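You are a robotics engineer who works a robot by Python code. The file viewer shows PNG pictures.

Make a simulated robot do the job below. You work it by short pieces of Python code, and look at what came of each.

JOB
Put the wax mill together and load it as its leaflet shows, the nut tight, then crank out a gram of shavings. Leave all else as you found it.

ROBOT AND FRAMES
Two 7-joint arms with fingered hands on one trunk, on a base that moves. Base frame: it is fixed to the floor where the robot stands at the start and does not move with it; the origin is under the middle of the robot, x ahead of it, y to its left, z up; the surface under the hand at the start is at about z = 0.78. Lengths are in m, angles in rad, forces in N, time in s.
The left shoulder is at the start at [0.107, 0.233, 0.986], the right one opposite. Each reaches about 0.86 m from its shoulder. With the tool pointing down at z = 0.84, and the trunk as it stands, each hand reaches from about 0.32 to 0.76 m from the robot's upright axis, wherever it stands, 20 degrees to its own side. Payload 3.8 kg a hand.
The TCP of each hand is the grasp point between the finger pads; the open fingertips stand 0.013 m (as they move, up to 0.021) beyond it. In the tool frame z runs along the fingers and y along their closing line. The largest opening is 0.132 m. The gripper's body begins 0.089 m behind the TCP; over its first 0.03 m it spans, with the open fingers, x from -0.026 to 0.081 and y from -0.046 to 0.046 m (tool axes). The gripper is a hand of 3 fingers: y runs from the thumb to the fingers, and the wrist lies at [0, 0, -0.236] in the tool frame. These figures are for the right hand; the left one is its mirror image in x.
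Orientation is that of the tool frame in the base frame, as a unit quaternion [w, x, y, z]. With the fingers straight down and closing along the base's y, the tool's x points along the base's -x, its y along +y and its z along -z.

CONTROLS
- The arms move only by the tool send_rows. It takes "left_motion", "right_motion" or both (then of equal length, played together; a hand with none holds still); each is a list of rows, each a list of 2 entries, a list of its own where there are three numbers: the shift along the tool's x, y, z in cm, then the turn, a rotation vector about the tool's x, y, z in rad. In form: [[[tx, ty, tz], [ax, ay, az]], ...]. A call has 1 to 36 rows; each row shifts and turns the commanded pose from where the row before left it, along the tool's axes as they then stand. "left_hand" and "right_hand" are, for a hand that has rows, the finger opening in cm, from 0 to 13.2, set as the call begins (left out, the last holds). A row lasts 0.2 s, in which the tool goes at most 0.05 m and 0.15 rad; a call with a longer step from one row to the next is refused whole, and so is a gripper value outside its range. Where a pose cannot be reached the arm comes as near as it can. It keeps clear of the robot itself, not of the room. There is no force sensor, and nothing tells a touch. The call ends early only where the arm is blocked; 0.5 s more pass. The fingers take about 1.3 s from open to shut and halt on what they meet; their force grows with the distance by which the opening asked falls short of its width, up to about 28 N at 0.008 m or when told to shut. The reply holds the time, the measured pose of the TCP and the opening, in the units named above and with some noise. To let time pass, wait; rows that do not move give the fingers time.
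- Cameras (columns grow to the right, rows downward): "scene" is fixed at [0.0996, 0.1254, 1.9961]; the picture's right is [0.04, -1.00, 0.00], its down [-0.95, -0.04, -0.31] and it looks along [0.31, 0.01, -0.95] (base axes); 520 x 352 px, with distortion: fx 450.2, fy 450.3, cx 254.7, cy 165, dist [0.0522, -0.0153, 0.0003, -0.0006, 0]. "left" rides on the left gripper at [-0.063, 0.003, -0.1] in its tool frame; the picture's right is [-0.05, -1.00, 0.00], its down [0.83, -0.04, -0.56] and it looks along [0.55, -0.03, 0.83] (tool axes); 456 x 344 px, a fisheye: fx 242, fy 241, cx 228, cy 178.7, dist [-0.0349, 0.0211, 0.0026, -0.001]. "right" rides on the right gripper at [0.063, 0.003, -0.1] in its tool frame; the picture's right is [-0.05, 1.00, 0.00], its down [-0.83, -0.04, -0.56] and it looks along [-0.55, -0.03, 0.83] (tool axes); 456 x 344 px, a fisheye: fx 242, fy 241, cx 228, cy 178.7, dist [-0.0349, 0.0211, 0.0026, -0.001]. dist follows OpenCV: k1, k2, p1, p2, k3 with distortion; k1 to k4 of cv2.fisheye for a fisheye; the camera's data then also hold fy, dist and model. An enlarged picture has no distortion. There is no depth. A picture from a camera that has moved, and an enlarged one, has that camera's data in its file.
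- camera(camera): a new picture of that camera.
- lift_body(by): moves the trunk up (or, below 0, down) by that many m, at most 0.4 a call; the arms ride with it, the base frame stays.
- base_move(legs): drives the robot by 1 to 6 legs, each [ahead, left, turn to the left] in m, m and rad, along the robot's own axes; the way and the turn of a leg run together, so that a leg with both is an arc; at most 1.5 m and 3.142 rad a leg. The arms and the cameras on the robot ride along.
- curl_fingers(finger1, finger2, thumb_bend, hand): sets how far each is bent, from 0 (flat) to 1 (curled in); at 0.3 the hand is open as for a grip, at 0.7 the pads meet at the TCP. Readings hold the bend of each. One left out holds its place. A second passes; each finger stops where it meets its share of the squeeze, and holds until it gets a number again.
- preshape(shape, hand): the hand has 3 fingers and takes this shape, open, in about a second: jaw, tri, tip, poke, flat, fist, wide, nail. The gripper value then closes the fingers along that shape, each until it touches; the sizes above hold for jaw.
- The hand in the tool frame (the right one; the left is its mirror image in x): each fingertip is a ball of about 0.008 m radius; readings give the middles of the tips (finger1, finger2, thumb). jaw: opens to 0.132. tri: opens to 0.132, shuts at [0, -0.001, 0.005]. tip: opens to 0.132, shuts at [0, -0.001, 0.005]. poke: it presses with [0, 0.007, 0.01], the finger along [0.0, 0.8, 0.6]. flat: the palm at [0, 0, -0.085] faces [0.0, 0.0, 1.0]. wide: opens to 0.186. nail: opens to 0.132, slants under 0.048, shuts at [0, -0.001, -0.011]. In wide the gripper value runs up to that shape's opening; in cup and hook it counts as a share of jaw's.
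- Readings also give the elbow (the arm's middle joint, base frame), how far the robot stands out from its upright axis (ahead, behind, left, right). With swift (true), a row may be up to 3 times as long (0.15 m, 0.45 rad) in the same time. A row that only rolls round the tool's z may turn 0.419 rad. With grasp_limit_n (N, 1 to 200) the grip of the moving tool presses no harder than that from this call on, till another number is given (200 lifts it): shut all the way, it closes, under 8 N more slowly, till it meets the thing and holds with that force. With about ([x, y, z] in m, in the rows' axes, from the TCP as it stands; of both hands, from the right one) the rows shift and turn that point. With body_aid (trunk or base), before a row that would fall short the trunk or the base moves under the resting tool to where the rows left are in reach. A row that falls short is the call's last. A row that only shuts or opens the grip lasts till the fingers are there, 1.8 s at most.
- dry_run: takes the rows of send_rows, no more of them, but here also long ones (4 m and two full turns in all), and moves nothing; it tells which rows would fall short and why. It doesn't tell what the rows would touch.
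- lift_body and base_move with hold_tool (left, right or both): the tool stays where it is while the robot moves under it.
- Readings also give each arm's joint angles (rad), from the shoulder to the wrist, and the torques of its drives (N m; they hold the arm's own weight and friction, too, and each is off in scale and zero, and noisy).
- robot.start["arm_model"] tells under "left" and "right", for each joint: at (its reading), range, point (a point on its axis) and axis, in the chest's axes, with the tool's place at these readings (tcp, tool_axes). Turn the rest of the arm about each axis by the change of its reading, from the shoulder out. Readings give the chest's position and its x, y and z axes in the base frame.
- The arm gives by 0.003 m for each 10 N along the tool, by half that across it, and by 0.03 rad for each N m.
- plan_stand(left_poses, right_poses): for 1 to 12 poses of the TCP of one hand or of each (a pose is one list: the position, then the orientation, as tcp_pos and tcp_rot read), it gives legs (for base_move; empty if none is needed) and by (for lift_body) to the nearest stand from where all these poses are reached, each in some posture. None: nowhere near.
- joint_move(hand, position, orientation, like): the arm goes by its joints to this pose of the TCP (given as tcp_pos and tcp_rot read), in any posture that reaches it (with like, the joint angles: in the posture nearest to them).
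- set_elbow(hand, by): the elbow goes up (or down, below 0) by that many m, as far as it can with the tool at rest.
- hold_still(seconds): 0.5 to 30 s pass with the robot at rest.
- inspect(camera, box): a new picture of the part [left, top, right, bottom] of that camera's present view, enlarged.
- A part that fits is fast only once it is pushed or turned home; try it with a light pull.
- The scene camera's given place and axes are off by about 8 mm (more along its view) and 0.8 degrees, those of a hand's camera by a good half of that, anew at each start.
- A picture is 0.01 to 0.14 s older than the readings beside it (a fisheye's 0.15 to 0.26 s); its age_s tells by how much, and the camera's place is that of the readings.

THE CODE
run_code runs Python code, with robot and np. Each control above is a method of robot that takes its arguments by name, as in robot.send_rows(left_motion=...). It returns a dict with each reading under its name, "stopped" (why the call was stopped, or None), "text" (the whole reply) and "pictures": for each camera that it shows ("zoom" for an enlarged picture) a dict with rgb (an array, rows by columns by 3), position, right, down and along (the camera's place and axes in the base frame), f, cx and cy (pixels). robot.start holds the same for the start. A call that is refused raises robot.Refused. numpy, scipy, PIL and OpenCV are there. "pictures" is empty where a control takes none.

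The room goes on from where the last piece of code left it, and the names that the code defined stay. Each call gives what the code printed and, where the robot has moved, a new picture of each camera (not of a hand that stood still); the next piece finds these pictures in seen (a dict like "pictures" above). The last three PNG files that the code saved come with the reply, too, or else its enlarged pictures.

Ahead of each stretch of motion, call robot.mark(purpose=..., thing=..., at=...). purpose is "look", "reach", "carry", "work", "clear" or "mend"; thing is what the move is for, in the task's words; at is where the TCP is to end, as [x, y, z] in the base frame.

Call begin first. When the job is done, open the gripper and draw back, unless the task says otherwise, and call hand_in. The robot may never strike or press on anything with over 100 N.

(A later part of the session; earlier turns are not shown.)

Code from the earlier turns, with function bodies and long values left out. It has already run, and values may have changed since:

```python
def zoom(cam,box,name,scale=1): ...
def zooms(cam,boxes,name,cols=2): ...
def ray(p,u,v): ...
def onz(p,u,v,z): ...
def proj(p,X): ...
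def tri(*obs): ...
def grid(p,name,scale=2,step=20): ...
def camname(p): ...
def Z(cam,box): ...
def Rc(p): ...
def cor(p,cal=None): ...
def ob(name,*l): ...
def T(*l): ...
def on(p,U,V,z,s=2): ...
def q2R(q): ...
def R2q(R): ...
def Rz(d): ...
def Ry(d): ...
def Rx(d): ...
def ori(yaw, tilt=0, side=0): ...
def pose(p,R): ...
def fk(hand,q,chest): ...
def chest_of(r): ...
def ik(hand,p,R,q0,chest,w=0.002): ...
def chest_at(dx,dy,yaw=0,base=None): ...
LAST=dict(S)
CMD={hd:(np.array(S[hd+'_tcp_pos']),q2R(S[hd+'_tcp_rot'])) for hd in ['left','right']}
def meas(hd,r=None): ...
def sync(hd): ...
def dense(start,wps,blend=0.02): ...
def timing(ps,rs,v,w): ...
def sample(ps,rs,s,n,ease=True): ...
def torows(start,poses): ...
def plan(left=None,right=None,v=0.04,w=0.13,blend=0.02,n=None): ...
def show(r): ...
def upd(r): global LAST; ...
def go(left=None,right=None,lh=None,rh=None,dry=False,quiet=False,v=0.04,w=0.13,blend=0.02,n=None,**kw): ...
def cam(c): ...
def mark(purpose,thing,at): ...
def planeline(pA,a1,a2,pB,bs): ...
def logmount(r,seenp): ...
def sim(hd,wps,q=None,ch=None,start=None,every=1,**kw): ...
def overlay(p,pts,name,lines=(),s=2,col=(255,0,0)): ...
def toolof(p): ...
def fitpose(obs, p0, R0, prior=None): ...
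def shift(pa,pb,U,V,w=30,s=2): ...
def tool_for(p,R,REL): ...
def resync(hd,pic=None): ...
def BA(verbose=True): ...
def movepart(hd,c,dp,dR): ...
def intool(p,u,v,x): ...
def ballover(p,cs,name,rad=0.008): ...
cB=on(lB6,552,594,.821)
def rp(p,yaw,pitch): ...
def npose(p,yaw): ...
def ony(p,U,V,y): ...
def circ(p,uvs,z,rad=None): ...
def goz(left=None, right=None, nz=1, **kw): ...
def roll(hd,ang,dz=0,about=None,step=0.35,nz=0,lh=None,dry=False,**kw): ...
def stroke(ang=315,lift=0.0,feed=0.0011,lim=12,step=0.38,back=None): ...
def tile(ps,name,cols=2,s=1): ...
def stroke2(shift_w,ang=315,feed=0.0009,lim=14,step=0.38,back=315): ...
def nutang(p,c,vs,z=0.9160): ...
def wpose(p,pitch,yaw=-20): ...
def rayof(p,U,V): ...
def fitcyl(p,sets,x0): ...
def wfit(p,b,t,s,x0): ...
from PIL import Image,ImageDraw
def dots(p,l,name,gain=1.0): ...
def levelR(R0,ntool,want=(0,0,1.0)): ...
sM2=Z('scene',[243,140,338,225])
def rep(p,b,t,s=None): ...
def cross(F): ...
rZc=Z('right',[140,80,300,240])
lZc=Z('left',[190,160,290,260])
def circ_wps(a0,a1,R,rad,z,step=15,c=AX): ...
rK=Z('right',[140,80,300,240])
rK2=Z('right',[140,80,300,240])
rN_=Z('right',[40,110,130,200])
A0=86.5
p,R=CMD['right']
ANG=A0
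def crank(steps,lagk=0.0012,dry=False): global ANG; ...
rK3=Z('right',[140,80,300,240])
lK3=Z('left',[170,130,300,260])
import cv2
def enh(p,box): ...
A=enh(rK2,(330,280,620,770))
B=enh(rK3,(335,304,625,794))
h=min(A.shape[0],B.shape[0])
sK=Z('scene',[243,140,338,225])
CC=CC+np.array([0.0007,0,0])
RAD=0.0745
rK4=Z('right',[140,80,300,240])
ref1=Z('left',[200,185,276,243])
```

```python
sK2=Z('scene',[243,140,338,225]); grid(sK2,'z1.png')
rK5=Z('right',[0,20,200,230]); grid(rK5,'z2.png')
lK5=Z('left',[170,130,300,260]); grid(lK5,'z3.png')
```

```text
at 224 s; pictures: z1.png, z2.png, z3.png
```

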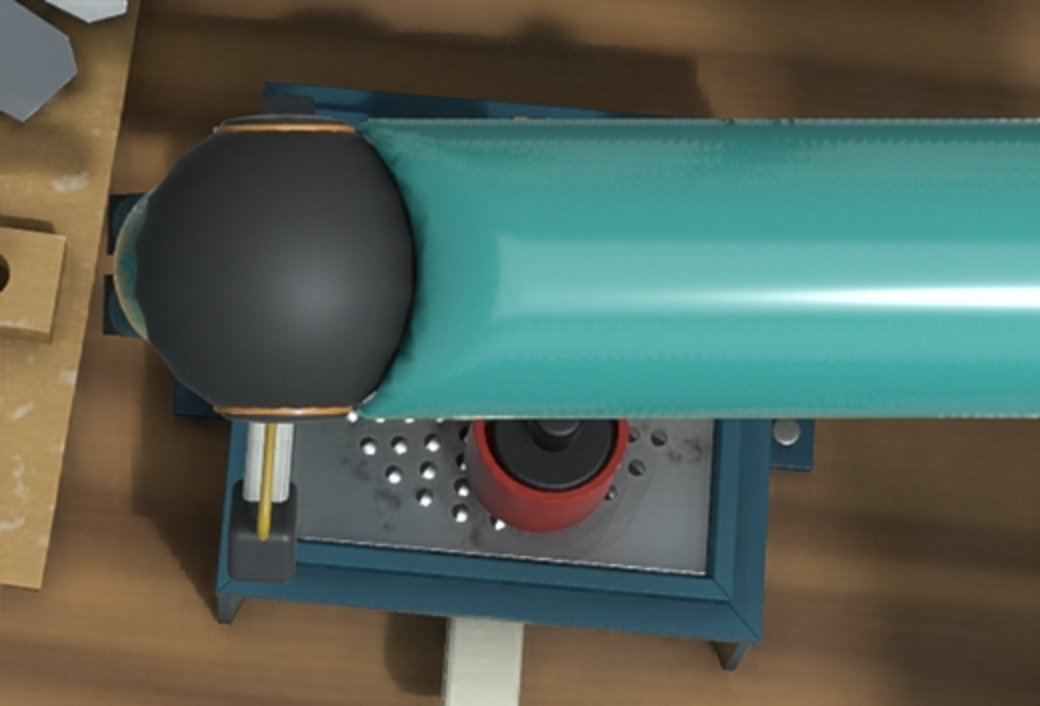

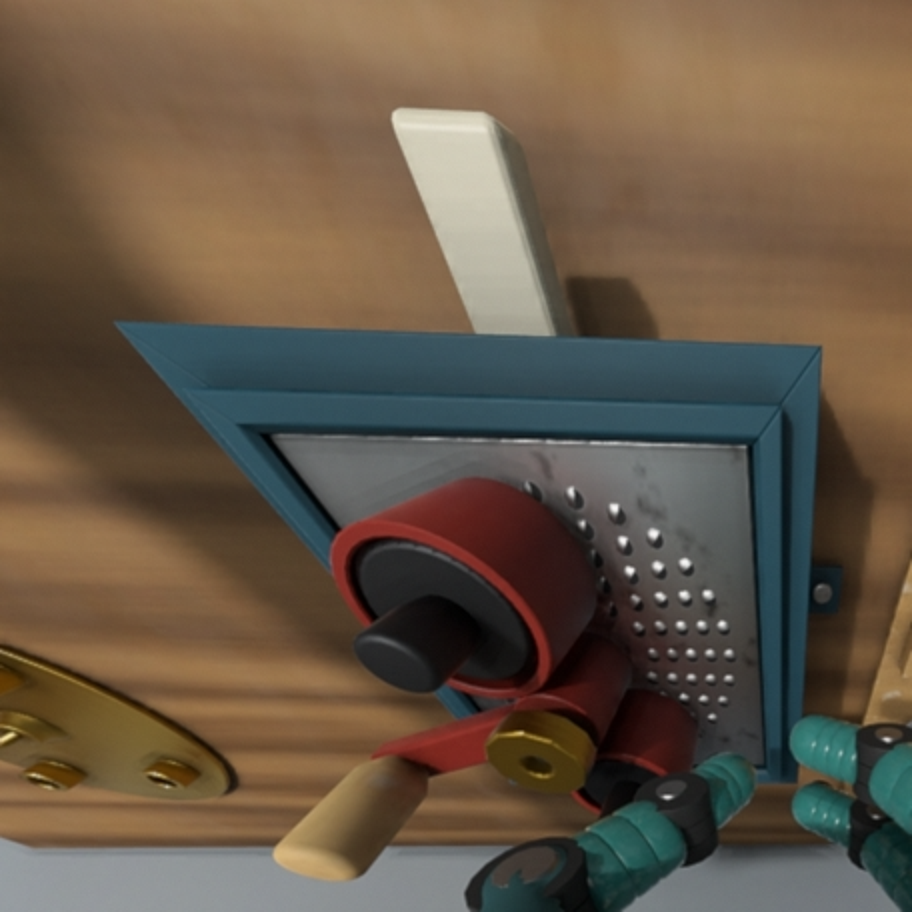

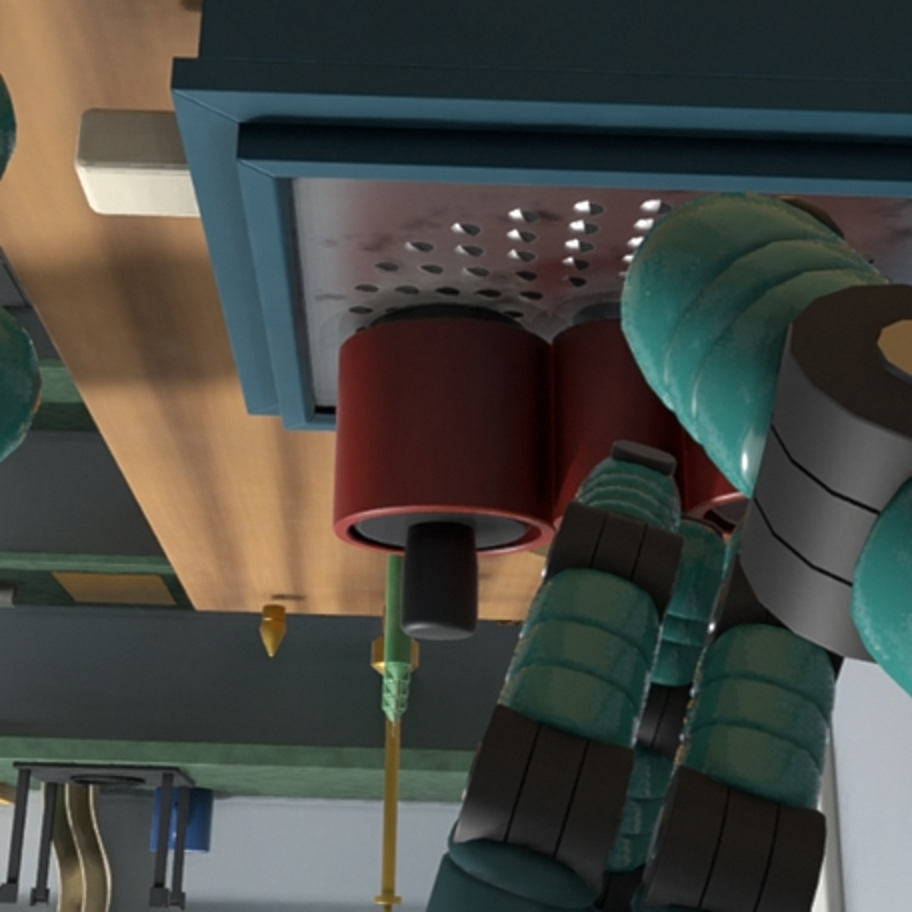

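```python
def unwrap(p,ub,ut,vb=(400,640),n=160,m=60):
    # ub/ut: (left,right) silhouette columns at rows vb[0] and vb[1] (x2 coords)
    a=np.asarray(p['rgb']).astype(np.float32)
    th=np.radians(np.linspace(-80,80,n)); out=np.zeros((m,n,3),np.float32)
    for j,t in enumerate(np.linspace(0,1,m)):
        l=ub[0]*(1-t)+ut[0]*t; r_=ub[1]*(1-t)+ut[1]*t; v=vb[0]*(1-t)+vb[1]*t
        U=(l+r_)/2+(r_-l)/2*np.sin(th); V=v-(r_-l)/2*0.62*np.cos(th)
        out[j]=cv2.remap(a,(U/2).astype(np.float32)[None],(V/2).astype(np.float32)[None],cv2.INTER_CUBIC)[0]
    return out
U0=unwrap(rK,(358,568),(346,590),(410,655)); U2=unwrap(rK2,(362,572),(351,598),(403,648)); U3=unwrap(rK3,(378,588),(354,601),(425,670))
def hp(u,ch=None):
    g=u.mean(2) if ch is None else u[...,0]/(u[...,2]+1)
    g=cv2.GaussianBlur(g,(0,0),sigmaX=0.8,sigmaY=3); return g/cv2.GaussianBlur(g,(0,0),sigmaX=8,sigmaY=3)-1
ims=[np.clip(128+hp(u)*5000,0,255).astype(np.uint8) for u in (U0,U2,U3)]
Image.fromarray(cv2.resize(np.vstack([np.vstack([i,np.zeros((2,160),np.uint8)]) for i in ims]),None,fx=5,fy=4.5,interpolation=cv2.INTER_CUBIC)).save('z1.png')
P=[hp(u)[32:58].mean(0) for u in (U0,U2,U3)]
def cc(a,b,lo=12,hi=148):
    o=[]
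    for s in range(-100,101):
        i=np.arange(lo,hi); j=i+s; k=(j>=lo)&(j<hi)
        if k.sum()>30: o.append((np.corrcoef(a[i[k]],b[j[k]])[0,1],s))
    return sorted(o)[::-1][:6]
print(cc(P[0],P[1])); print(cc(P[1],P[2])); print(cc(P[0],P[2]))
kz=Z('right',[0,155,60,225]); grid(kz,'z2.png')
```

```text
[(np.float64(0.8786373503343906), -1), (np.float64(0.8777438930278285), 0), (np.float64(0.8718011322253754), -2), (np.float64(0.869219617001311), 1), (np.float64(0.8610279327191789), -3), (np.float64(0.8527801366075606), 2)]
[(np.float64(0.9494922362396342), 2), (np.float64(0.9433562135775104), 1), (np.float64(0.9423703934181471), 3), (np.float64(0.9259708037950836), 4), (np.float64(0.9221753597292429), 0), (np.float64(0.904694866378265), 5)]
[(np.float64(0.8705149138425079), 3), (np.float64(0.8681451991446945), 4), (np.float64(0.8654742563651872), 2), (np.float64(0.8570528537486776), 5), (np.float64(0.8528732176342747), 1), (np.float64(0.8353202868259348), 6)]
at 224 s; pictures: z1.png, z2.png
```

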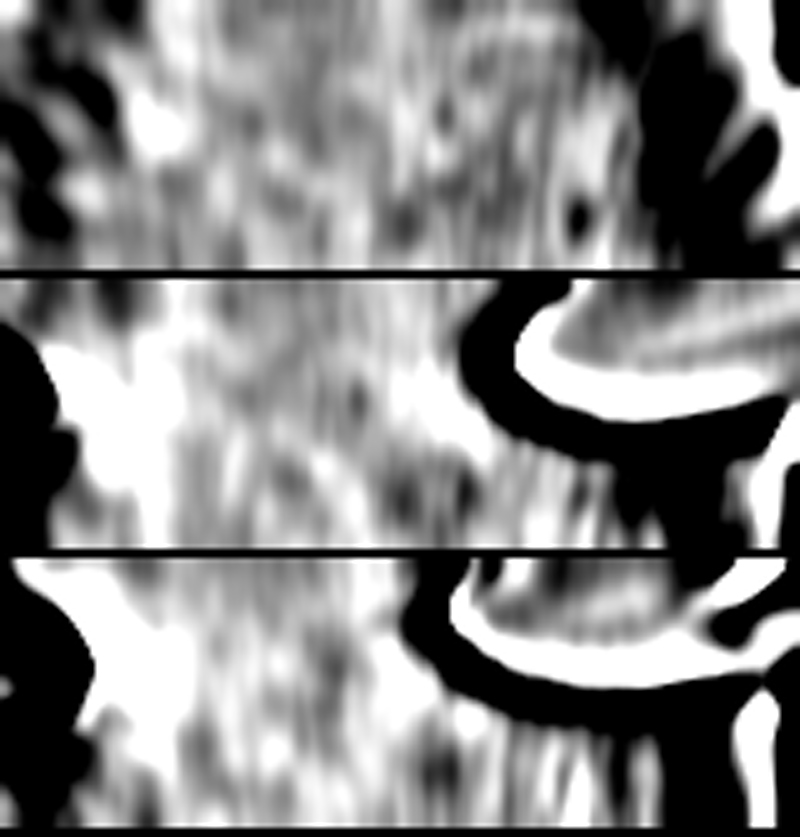

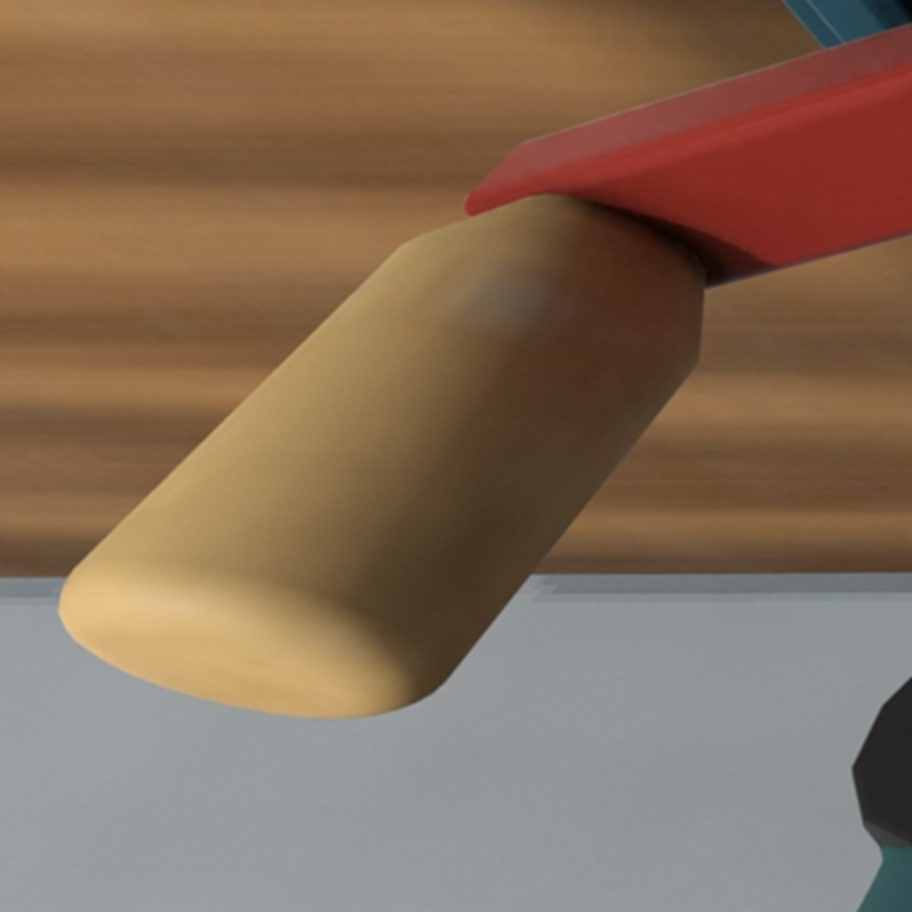

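```python
def topc(p,c):
    a=np.asarray(p['rgb']).astype(np.float32); x,y=c[0]//2,c[1]//2
    a=a[y-45:y+45,x-65:x+65]; a=cv2.GaussianBlur(a,(0,0),1.3)
    q=a[...,0]/a[...,1]; g=a.mean(2)
    q=(q-np.median(q[25:65,30:100]))/0.02; g=(g-np.median(g[25:65,30:100]))/14
    f=lambda x: cv2.resize(np.clip(128+x*110,0,255).astype(np.uint8),None,fx=3.4,fy=3.4,interpolation=cv2.INTER_CUBIC)
    return np.hstack([f(q),f(g)])
Image.fromarray(np.vstack([topc(rK,(468,672)),topc(rK2,(474,664)),topc(rK3,(478,688))])).save('z1.png')
```

```text
at 224 s; pictures: z1.png
```

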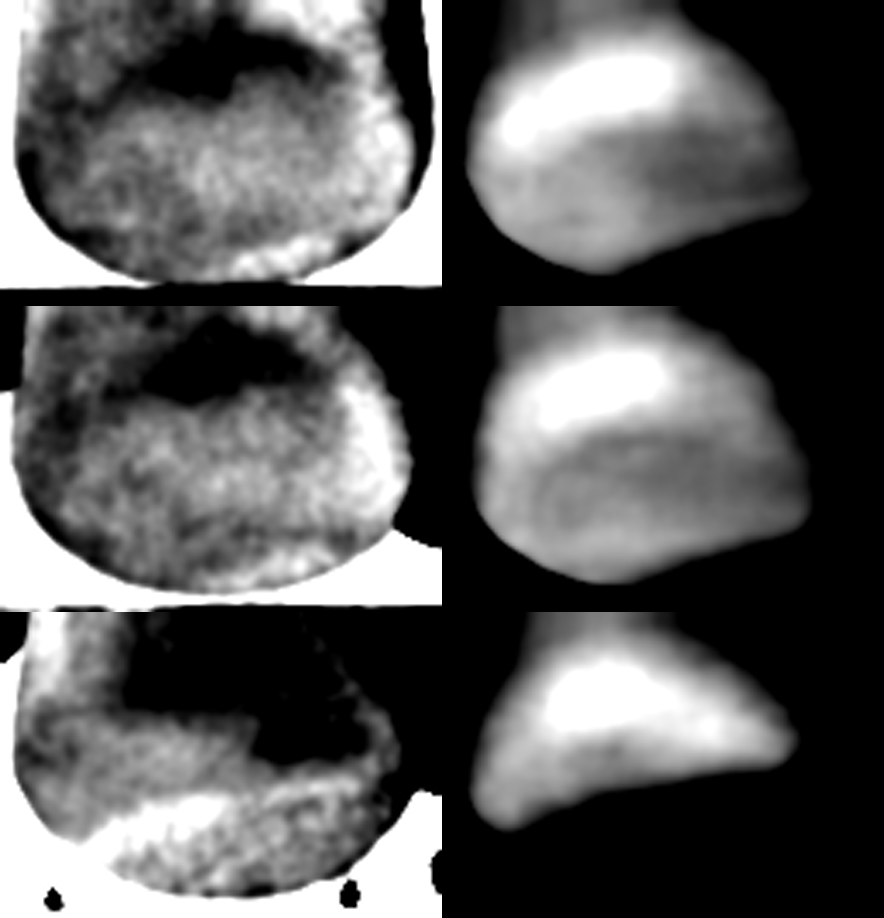

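```python
k1=on(kz,232,640,0.938); print(k1, np.degrees(np.arctan2(k1[1]-0.0445,k1[0]-0.432)), np.hypot(k1[1]-0.0445,k1[0]-0.432))
cB=circ(sK2,[(474,428),(490,478),(550,503),(612,475),(628,428)],0.898,0.0235)[0]; print(cB,np.degrees(np.arctan2(cB[1]-0.0458,cB[0]-0.4333))%360+90)
cB2=circ(rK5,[(331,556),(350,522),(400,512),(470,540),(530,600),(553,665),(530,695),(470,695),(345,600)],0.898)[0]; print(cB2,np.degrees(np.arctan2(cB2[1]-0.044,cB2[0]-0.432))%360+90)
```

```text
Traceback (most recent call last):
  File "code150", line 1, in <module>
    k1=on(kz,232,640,0.938); print(k1, np.degrees(np.arctan2(k1[1]-0.0445,k1[0]-0.432)), np.hypot(k1[1]-0.0445,k1[0]-0.432))
  File "code8", line 3, in on
    def on(p,U,V,z,s=2): return onz(cor(p),*h(p,U,V,s)[1:],z)
                                            ~^^^^^^^^^
TypeError: 'int' object is not callable
at 224 s; pictures: none, as the robot has not moved
```

```python
def h(p,U,V,s=2): return (p,(U+0.5)/s-0.5,(V+0.5)/s-0.5)
print(on(rZc,414,868,0.916),on(sM2,523,298,0.916),T((rK3,472,858),(lK3,621,612)))
import types
fs={k:v for k,v in globals().items() if isinstance(v,types.FunctionType) and v.__globals__ is globals()}
def names(co):
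    s=set(co.co_names)
    for c in co.co_consts:
        if hasattr(c,'co_names'): s|=names(c)
    return s
used=set()
for k,v in fs.items(): used|={n for n in names(v.__code__) if n in globals() and not isinstance(globals()[n],(types.FunctionType,types.ModuleType,type))}
print(sorted(used))
k1=on(kz,232,640,0.938); print(k1, np.degrees(np.arctan2(k1[1]-0.0445,k1[0]-0.432))%360, np.hypot(k1[1]-0.0445,k1[0]-0.432))
cB=circ(sK2,[(474,428),(490,478),(550,503),(612,475),(628,428)],0.898,0.0235)[0]; print(cB,np.degrees(np.arctan2(cB[1]-0.0458,cB[0]-0.4333))%360+90)
cB2=circ(rK5,[(331,556),(350,522),(400,512),(470,540),(530,600),(553,665),(530,695),(470,695),(345,600)],0.898)[0]; print(cB2,np.degrees(np.arctan2(cB2[1]-0.044,cB2[0]-0.432))%360+90)
```

```text
[0.4335 0.0451 0.916 ] [0.4333 0.0458 0.916 ] (array([0.4325, 0.0445, 0.915 ]), [0.0008, 0.0008])
['A0', 'AM', 'ANG', 'CAL', 'CC', 'CMD', 'EXTRA', 'LAST', 'MOUNT', 'MP', 'MR', 'NA', 'OBS', 'PTS', 'RAD', 'RD', 'RELN', 'RELR', 'RELW', 'S', 'TIPOBS', 'outer', 'robot', 'x']
[ 0.4489 -0.0235  0.938 ] 283.9638763529838 0.07003268873947636
[0.3978 0.0361 0.01  ] 285.2214002780742
[0.3972 0.0364 0.024 ] 282.295145827545
at 224 s; pictures: none, as the robot has not moved
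```

```python
CC=np.array([0.4338,0.0433,0.9248]); RAD=0.0748; ANG=284.0
tkc=CC+RAD*np.array([np.cos(np.radians(ANG)),np.sin(np.radians(ANG)),0])
p,R=CMD['right']
mark('mend','crank knob',(tkc-np.array([0,0,0.0015])).tolist())
wps=[(p+np.array([0,-0.01,0.042]),R),(tkc+np.array([0,0.004,0.046]),R),(tkc+np.array([0,0,0.02]),R),(tkc,R)]
r=goz(right=wps,rh=3.8,nz=3,v=0.035,blend=0.012)
rK6=Z('right',[140,80,300,240]); grid(rK6,'z1.png'); print(toolof(rK6)[0],tkc)
lK6=Z('left',[200,185,276,243]); grid(lK6,'z2.png')
TQ0=np.array(LAST['right_joint torques']); print(TQ0)
```

```text
left pos [0.3947 0.2508 0.9333] err mm [-0.3  0.8 -1.7] rot err deg [-0.1   0.01 -0.36] grip 0.0458 q [ 1.55  1.72 -1.    1.92 -0.83  1.24  0.42] elb [0.15 0.53 1.14]
right pos [ 0.4496 -0.0302  0.923 ] err mm [-2.3 -0.9 -1.8] rot err deg [ 0.1  -0.25  0.13] grip 0.0381 q [ 2.06  0.84 -1.24  1.92  1.44 -1.61 -0.04] elb [ 0.34 -0.32  1.13]
t 225.9 stopped None
[ 0.4506 -0.0295  0.9246] [ 0.4519 -0.0293  0.9248]
[14.36  2.74  6.75 -1.32 -0.26 -0.02 -0.03]
at 226 s; pictures: scene, right, z1.png, z2.png
```

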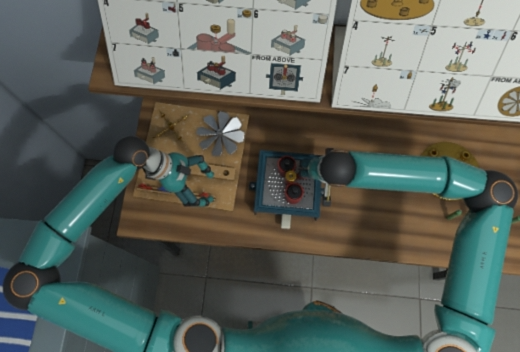

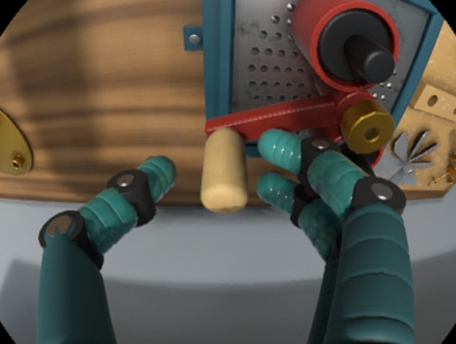

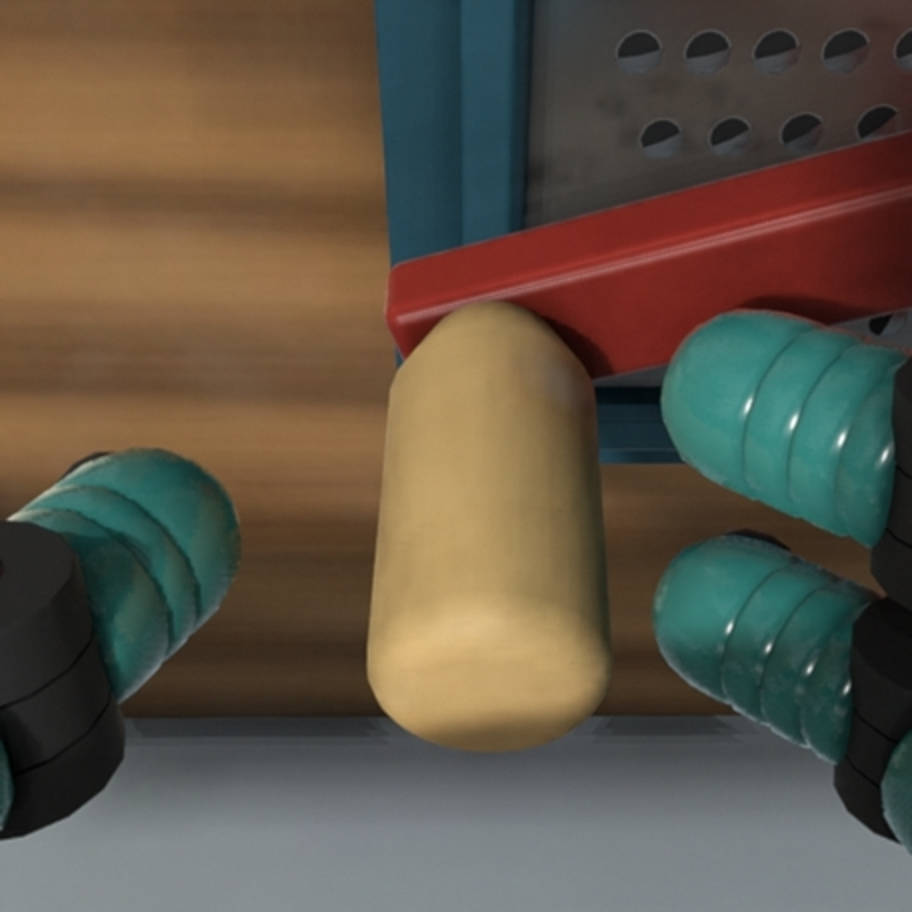

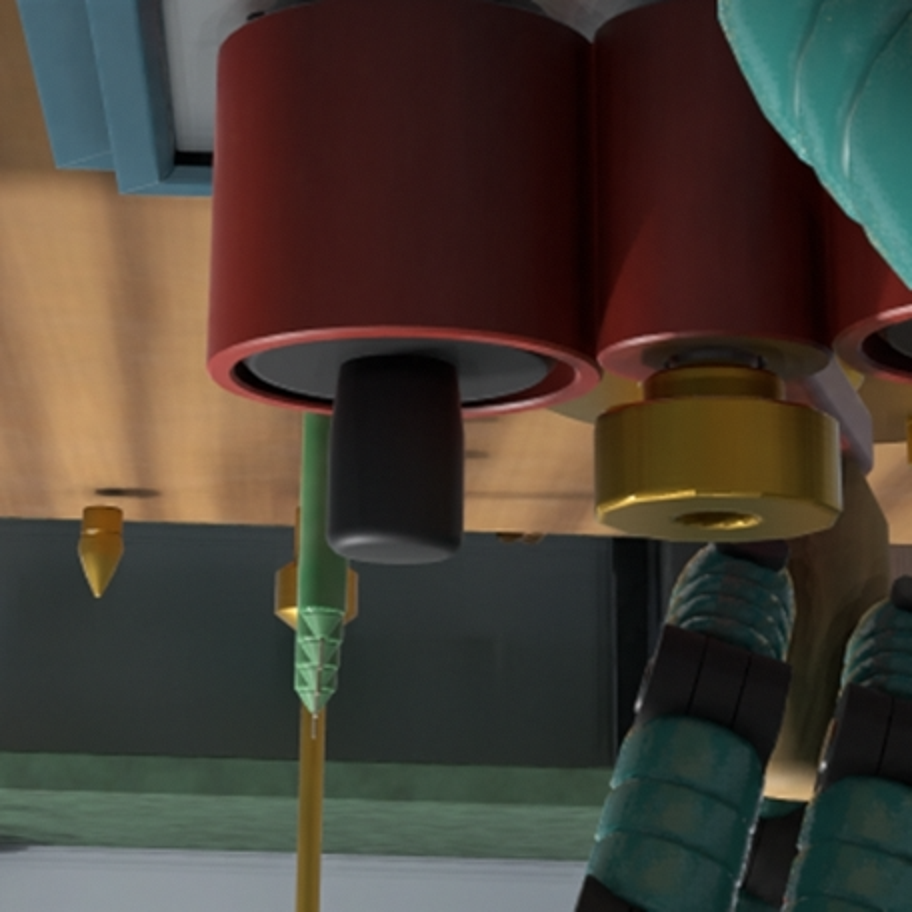

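```python
CC=np.array([0.4340,0.0439,0.9248]); RAD=0.0738; ANG=283.5
tkc=CC+RAD*np.array([np.cos(np.radians(ANG)),np.sin(np.radians(ANG)),0])
p,R=CMD['right']; print(tkc-p)
r=goz(right=[(tkc,R)],rh=0,nz=2,grasp_limit_n=20)
r=robot.hold_still(seconds=0.5); upd(r)
rK7=Z('right',[140,80,300,240]); grid(rK7,'z1.png'); print(LAST['right_fingertips'],LAST['right_grip_width'],LAST['right_joint torques'])
f7=Z('right',[185,150,261,226]); grid(f7,'z3.png')
lK7=Z('left',[170,130,300,260]); grid(lK7,'z2.png')
```

```text
[-0.0007  0.0014  0.    ]
left pos [0.3947 0.2507 0.9332] err mm [-0.3  0.7 -1.8] rot err deg [-0.1   0.01 -0.36] grip 0.0458 q [ 1.54  1.72 -1.    1.92 -0.83  1.24  0.42] elb [0.15 0.53 1.14]
right pos [ 0.4501 -0.0274  0.9226] err mm [-1.1  0.5 -2.2] rot err deg [ 0.1  -0.25  0.13] grip 0.0131 q [ 2.06  0.83 -1.24  1.91  1.44 -1.61 -0.04] elb [ 0.35 -0.32  1.13]
t 227.0 stopped None
[[0.0117, 0.0128, 0.0052], [-0.0116, 0.016, 0.0057], [-0.0003, -0.0142, 0.0038]] 0.0121 [14.1, 2.51, 6.85, -1.37, -0.2, 0.01, -0.01]
at 227 s; pictures: scene, right, z1.png, z3.png, z2.png
```

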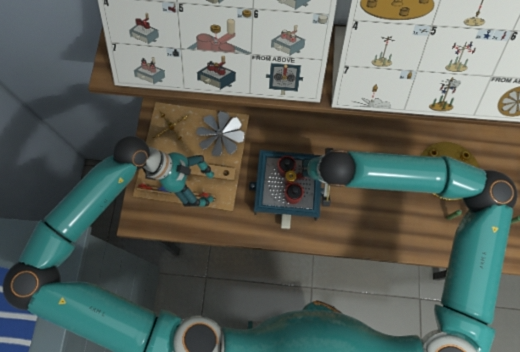

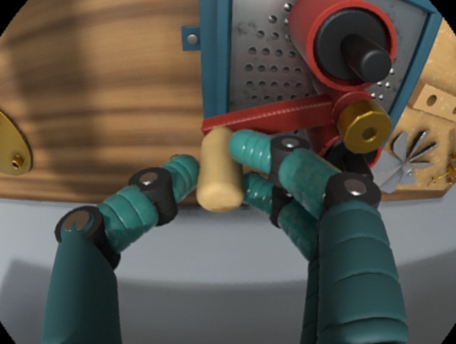

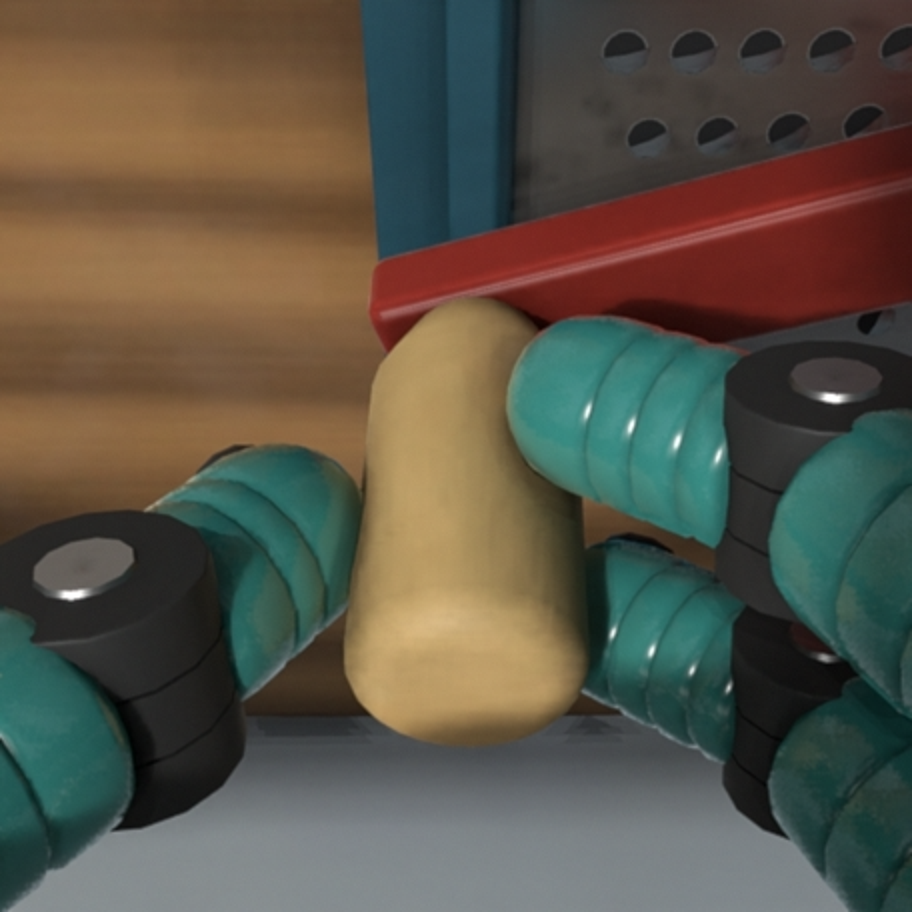

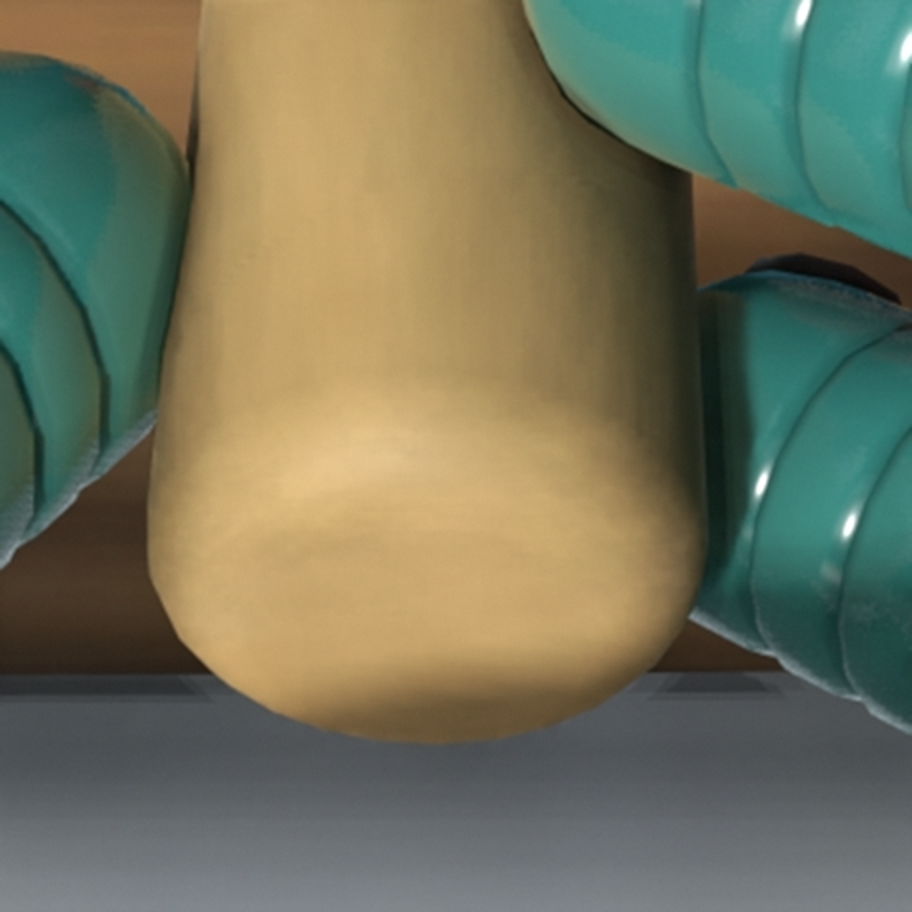

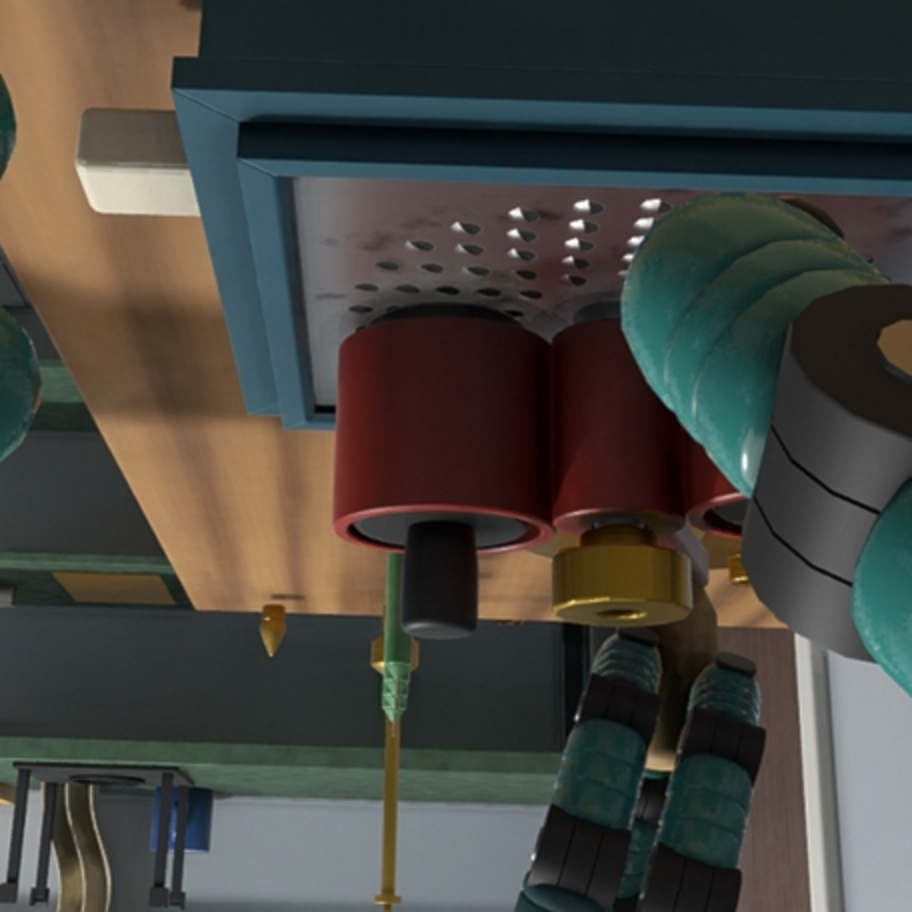

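```python
mark('work','crank',(CC+RAD*np.array([0.43,-0.9,0])).tolist())
r=crank([3,5,4,0,0],lagk=0.0005)
print(LAST['right_joint torques'])
rK8=Z('right',[140,80,300,240]); grid(rK8,'z1.png')
f8=Z('right',[185,150,261,226]); grid(f8,'z3.png')
lK8=Z('left',[170,130,300,260]); grid(lK8,'z2.png')
```

```text
left pos [0.3944 0.2507 0.9334] err mm [-0.6  0.7 -1.6] rot err deg [-0.1   0.01 -0.36] grip 0.0458 q [ 1.54  1.72 -1.    1.92 -0.83  1.24  0.42] elb [0.15 0.53 1.14]
right pos [ 0.4641 -0.0231  0.9244] err mm [-1.7 -0.4 -0.4] rot err deg [ 0.19 -0.02  0.26] grip 0.0114 q [ 2.06  0.81 -1.24  1.85  1.43 -1.6  -0.09] elb [ 0.35 -0.32  1.13]
t 228.6 stopped None
angle 295.5 turns 0.5805555555555556 [[0.0126, 0.0137, 0.0042], [-0.0115, 0.0139, 0.006], [-0.0003, -0.0142, 0.0038]]
[14.7, 3.49, 6.77, -2.21, -0.99, -0.14, 0.03]
at 229 s; pictures: scene, right, z1.png, z3.png, z2.png
```

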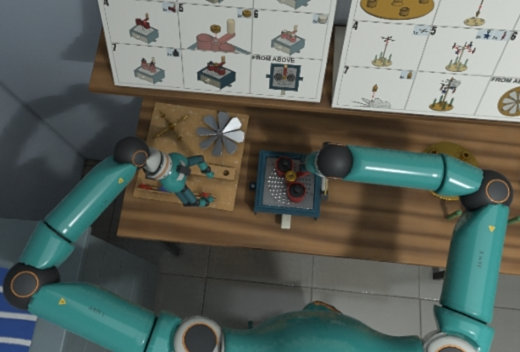

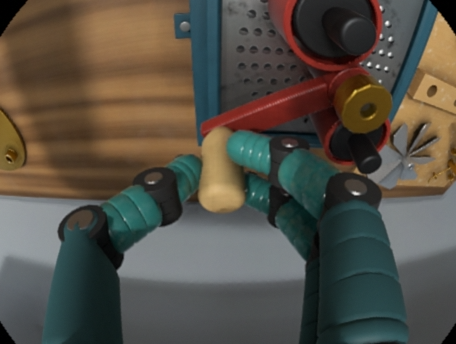

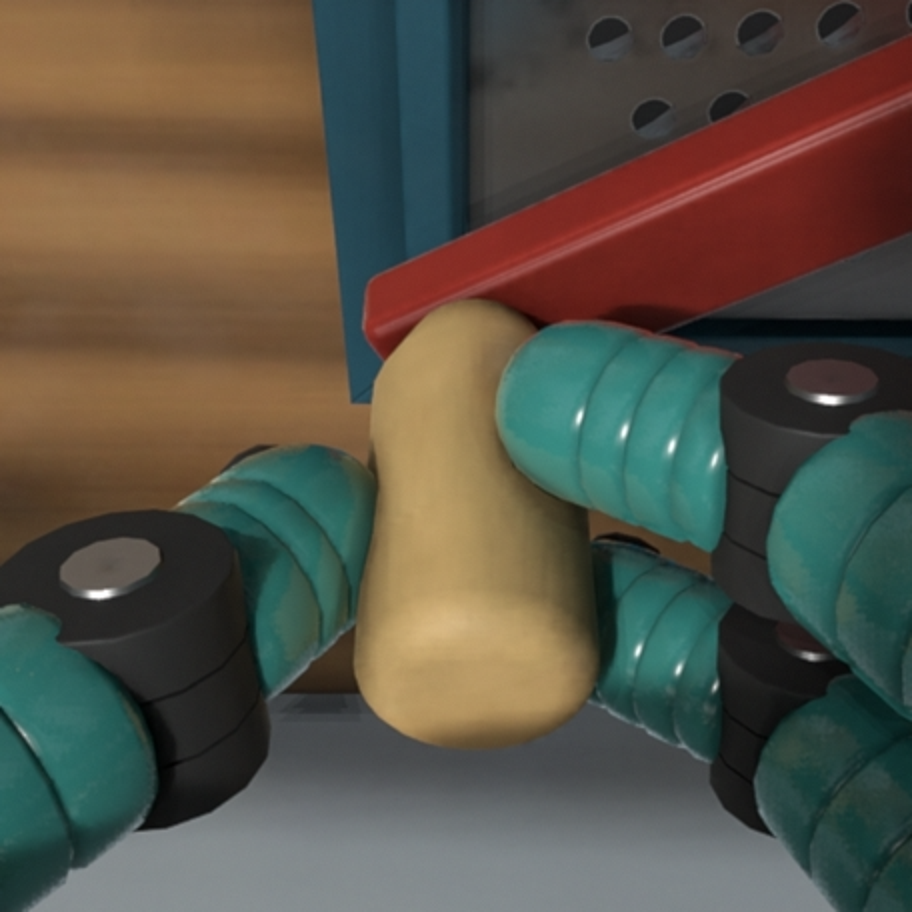

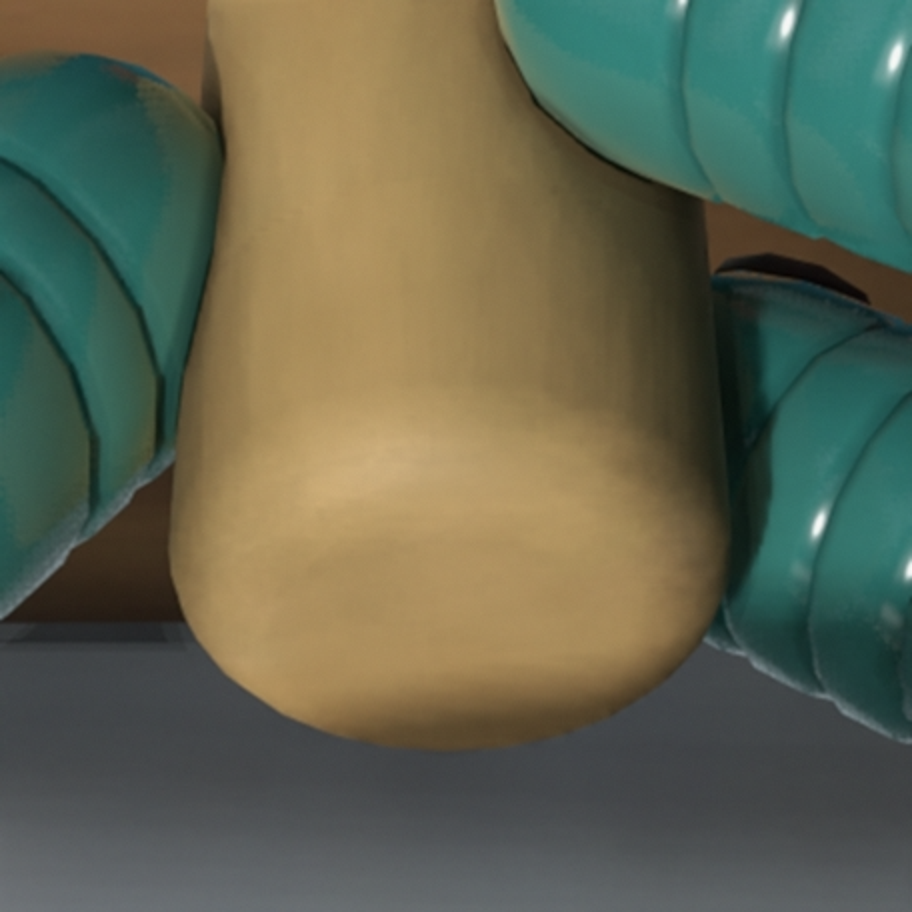

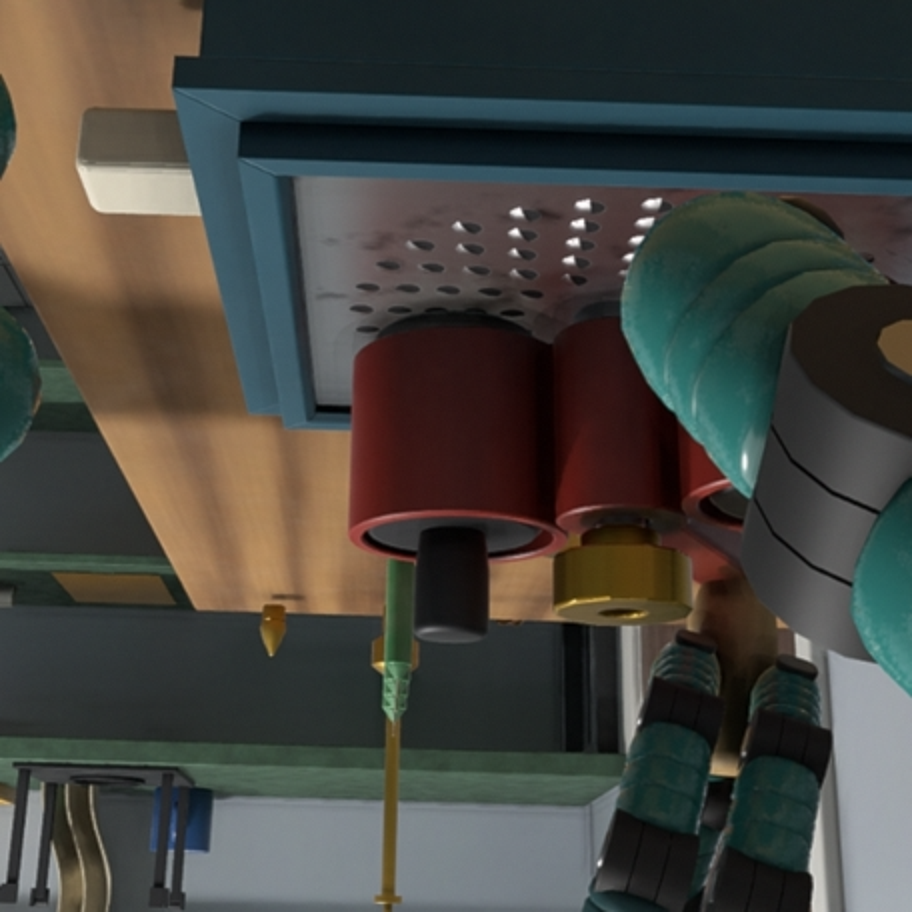

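```python
def hpimg(p,dx=0):
    g=np.asarray(p['rgb']).astype(np.float32).mean(2); g=cv2.GaussianBlur(g,(0,0),0.9); g=g/cv2.GaussianBlur(g,(0,0),4)-1
    return np.clip(128+g*9000,0,255).astype(np.uint8)[60:385,62+dx:367+dx]
Image.fromarray(cv2.resize(np.hstack([hpimg(f7),hpimg(f8,11)]),None,fx=2,fy=2,interpolation=cv2.INTER_CUBIC)).save('z1.png')
from scipy.ndimage import map_coordinates,gaussian_filter1d
def sil(p,c):
    a=np.asarray(p['rgb']).astype(np.float32); g=a[...,0]-a[...,2]*0.6
    ths=np.radians(np.arange(35,178,1.0)); out=[]
    for t in ths:
        rr=np.arange(0.85,1.15,0.002); X=c[0]+rr*139*np.cos(t); Y=c[1]+rr*101*np.sin(t)
        v=map_coordinates(g,[Y,X],order=3); d=-gaussian_filter1d(v,3,order=1); i=np.argmax(d); w=np.clip(d-0.5*d[i],0,None); w[np.abs(np.arange(len(w))-i)>12]=0
        out.append((rr*w).sum()/w.sum())
    out=np.array(out); return np.degrees(ths),(out-gaussian_filter1d(out,7,mode='nearest'))*120
t7,s7=sil(f7,(214,271)); t8_,s8_=sil(f8,(224.5,274))
im=Image.new('RGB',(1000,400),'white'); d=ImageDraw.Draw(im)
for t,s_,col in ((t7,s7,'red'),(t8_,s8_,'blue')): d.line([((a-35)*7,200-b*150) for a,b in zip(t,s_)],fill=col,width=2)
for a in range(40,180,10): d.text(((a-35)*7,385),str(a),fill='black')
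im.save('z2.png')
```

```text
at 229 s; pictures: z1.png, z2.png
```

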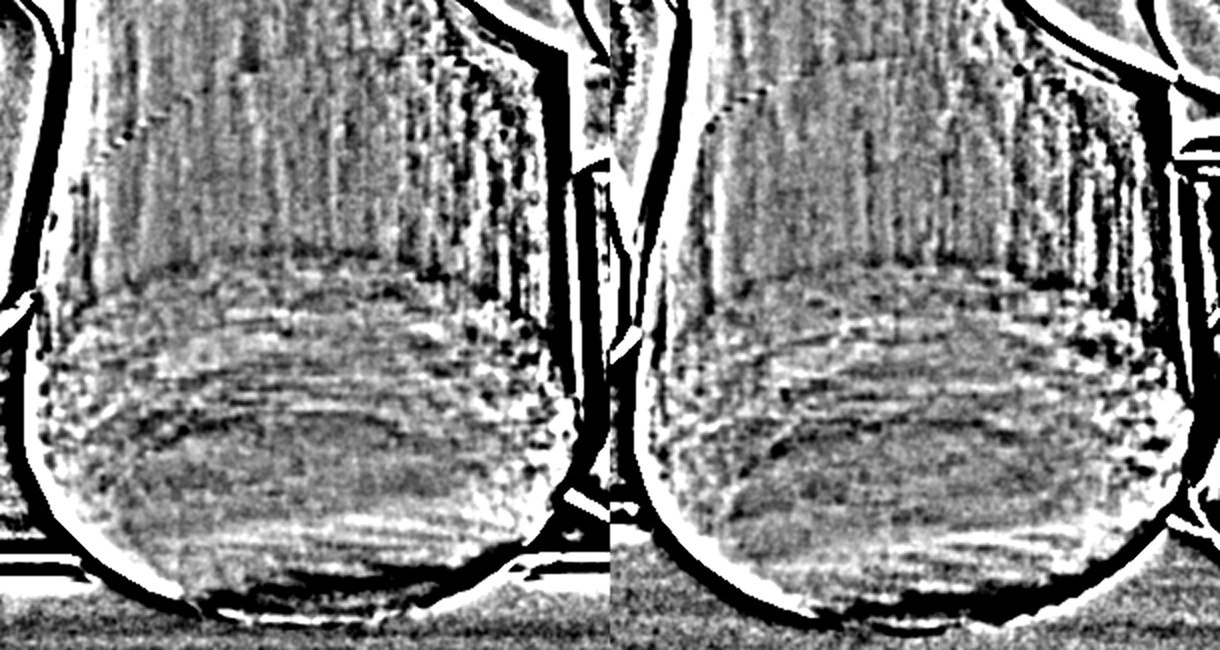

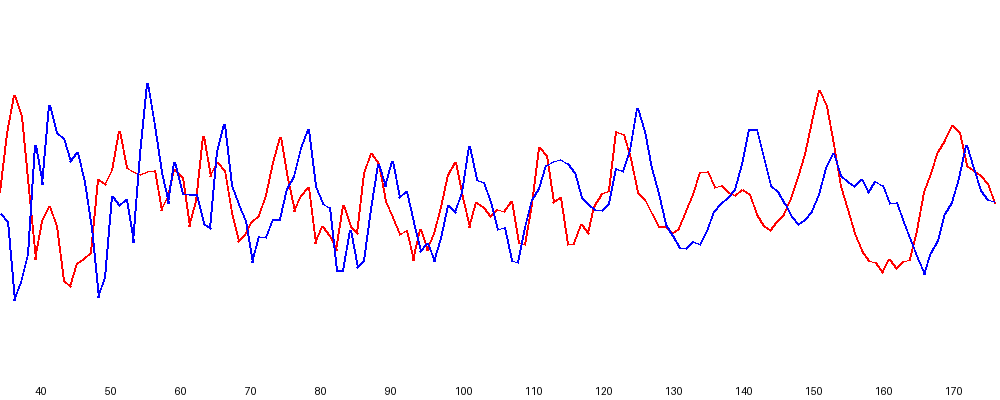

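```python
def simgrip(ask,lim,mu,L0,er=0.0,ec=(0,0),turns=1.3,a0=295):
    # mm, N; planar; x ahead, y left.  tips move along y only
    Rr=74.; D=17.0; kp=np.array([8.,8.,16.]); ks=np.array([6.2,6.2,12.4]); fm=np.array([.5,.5,1.])*min(lim,28)
    tx=np.array([-11.5,11.5,0]); sg=np.array([1,1,-1.]); tgt=np.array([8+ask/2-.4,8+ask/2-.4,-(8+ask/2+.6)]) if ask>0 else np.array([4.,4.,-5.])
    ty=np.array([14.5,14.5,-15.]); phi=np.radians(a0); rad=0.; s=np.zeros(3); worst=0; fr=0; ft=0
    N=int(turns*360*14); prev=None
    for i in range(N):
        a=np.radians(a0+max(0,i-200)/14)
        H=np.array([(Rr+er)*np.cos(a)+ec[0],(Rr+er)*np.sin(a)+ec[1]-2])
        u=np.array([np.cos(phi),np.sin(phi)]); t=np.array([-u[1],u[0]]); K=(Rr+rad)*u
        Pp=np.c_[H[0]+tx,H[1]+ty]; d=Pp-K; dist=np.hypot(*d.T); n=d/dist[:,None]; tt=np.c_[-n[:,1],n[:,0]]
        Nn=kp*np.clip(D-dist,0,None)
        if prev is not None:
            rel=((K-prev[0])[None]-(Pp-prev[1])); s+= (rel*tt).sum(1)+10.5*(phi-prev[2])
        s=np.clip(s,-mu*Nn/kp,mu*Nn/kp); Fr=kp*s; prev=(K,Pp,phi)
        Fk=-n*Nn[:,None]-tt*Fr[:,None]; F=Fk.sum(0); tq=(F@t)*Rr-10.5*Fr.sum()
        ex=abs(tq)/Rr-L0
        if ex>0: phi+=np.sign(tq)*ex*0.02/Rr
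        rad+=0.02*((F@u)-3.0*rad)
        ty+=0.02*(-Fk[:,1]+np.clip(ks*(tgt-ty),-fm,fm))
        lag=np.hypot(*(K-H-np.array([0,2]))); worst=max(worst,lag); 
        if i>300: fr=max(fr,np.hypot(*F))
        if lag>9: return 'out@%d'%(np.degrees(a)%360)
    return '%.1fmm %.0fN'%(worst,fr)
for mu in (0.4,0.9):
  for L0 in (2,4):
    print('mu',mu,'L0',L0)
    for ask,lim in ((11,12),(0,20),(0,28),(11,28),(9,28),(7,28)):
        print('   ask',ask,'lim',lim,[simgrip(ask,lim,mu,L0,er) for er in (-1.5,0,1.5)])
```

```text
mu 0.4 L0 2
   ask 11 lim 12 ['out@343', 'out@343', 'out@342']
   ask 0 lim 20 ['out@69', 'out@340', 'out@343']
   ask 0 lim 28 ['out@41', 'out@47', 'out@350']
   ask 11 lim 28 ['out@70', 'out@349', 'out@346']
   ask 9 lim 28 ['out@94', 'out@118', 'out@131']
   ask 7 lim 28 ['out@93', 'out@109', 'out@121']
mu 0.4 L0 4
   ask 11 lim 12 ['out@339', 'out@340', 'out@339']
   ask 0 lim 20 ['out@72', 'out@337', 'out@340']
   ask 0 lim 28 ['out@55', 'out@62', 'out@347']
   ask 11 lim 28 ['out@61', 'out@348', 'out@345']
   ask 9 lim 28 ['out@354', 'out@349', 'out@346']
   ask 7 lim 28 ['out@81', 'out@97', 'out@110']
mu 0.9 L0 2
   ask 11 lim 12 ['out@343', 'out@347', 'out@13']
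   ask 0 lim 20 ['out@70', 'out@74', 'out@63']
   ask 0 lim 28 ['out@59', 'out@56', 'out@46']
   ask 11 lim 28 ['out@355', 'out@354', 'out@13']
   ask 9 lim 28 ['out@102', 'out@123', 'out@139']
   ask 7 lim 28 ['out@96', 'out@111', 'out@122']
mu 0.9 L0 4
   ask 11 lim 12 ['out@339', 'out@340', 'out@345']
   ask 0 lim 20 ['out@72', 'out@78', 'out@66']
   ask 0 lim 28 ['out@60', 'out@58', 'out@46']
   ask 11 lim 28 ['out@354', 'out@349', 'out@351']
   ask 9 lim 28 ['out@355', 'out@111', 'out@125']
   ask 7 lim 28 ['out@90', 'out@103', 'out@114']
at 229 s; pictures: none, as the robot has not moved
```

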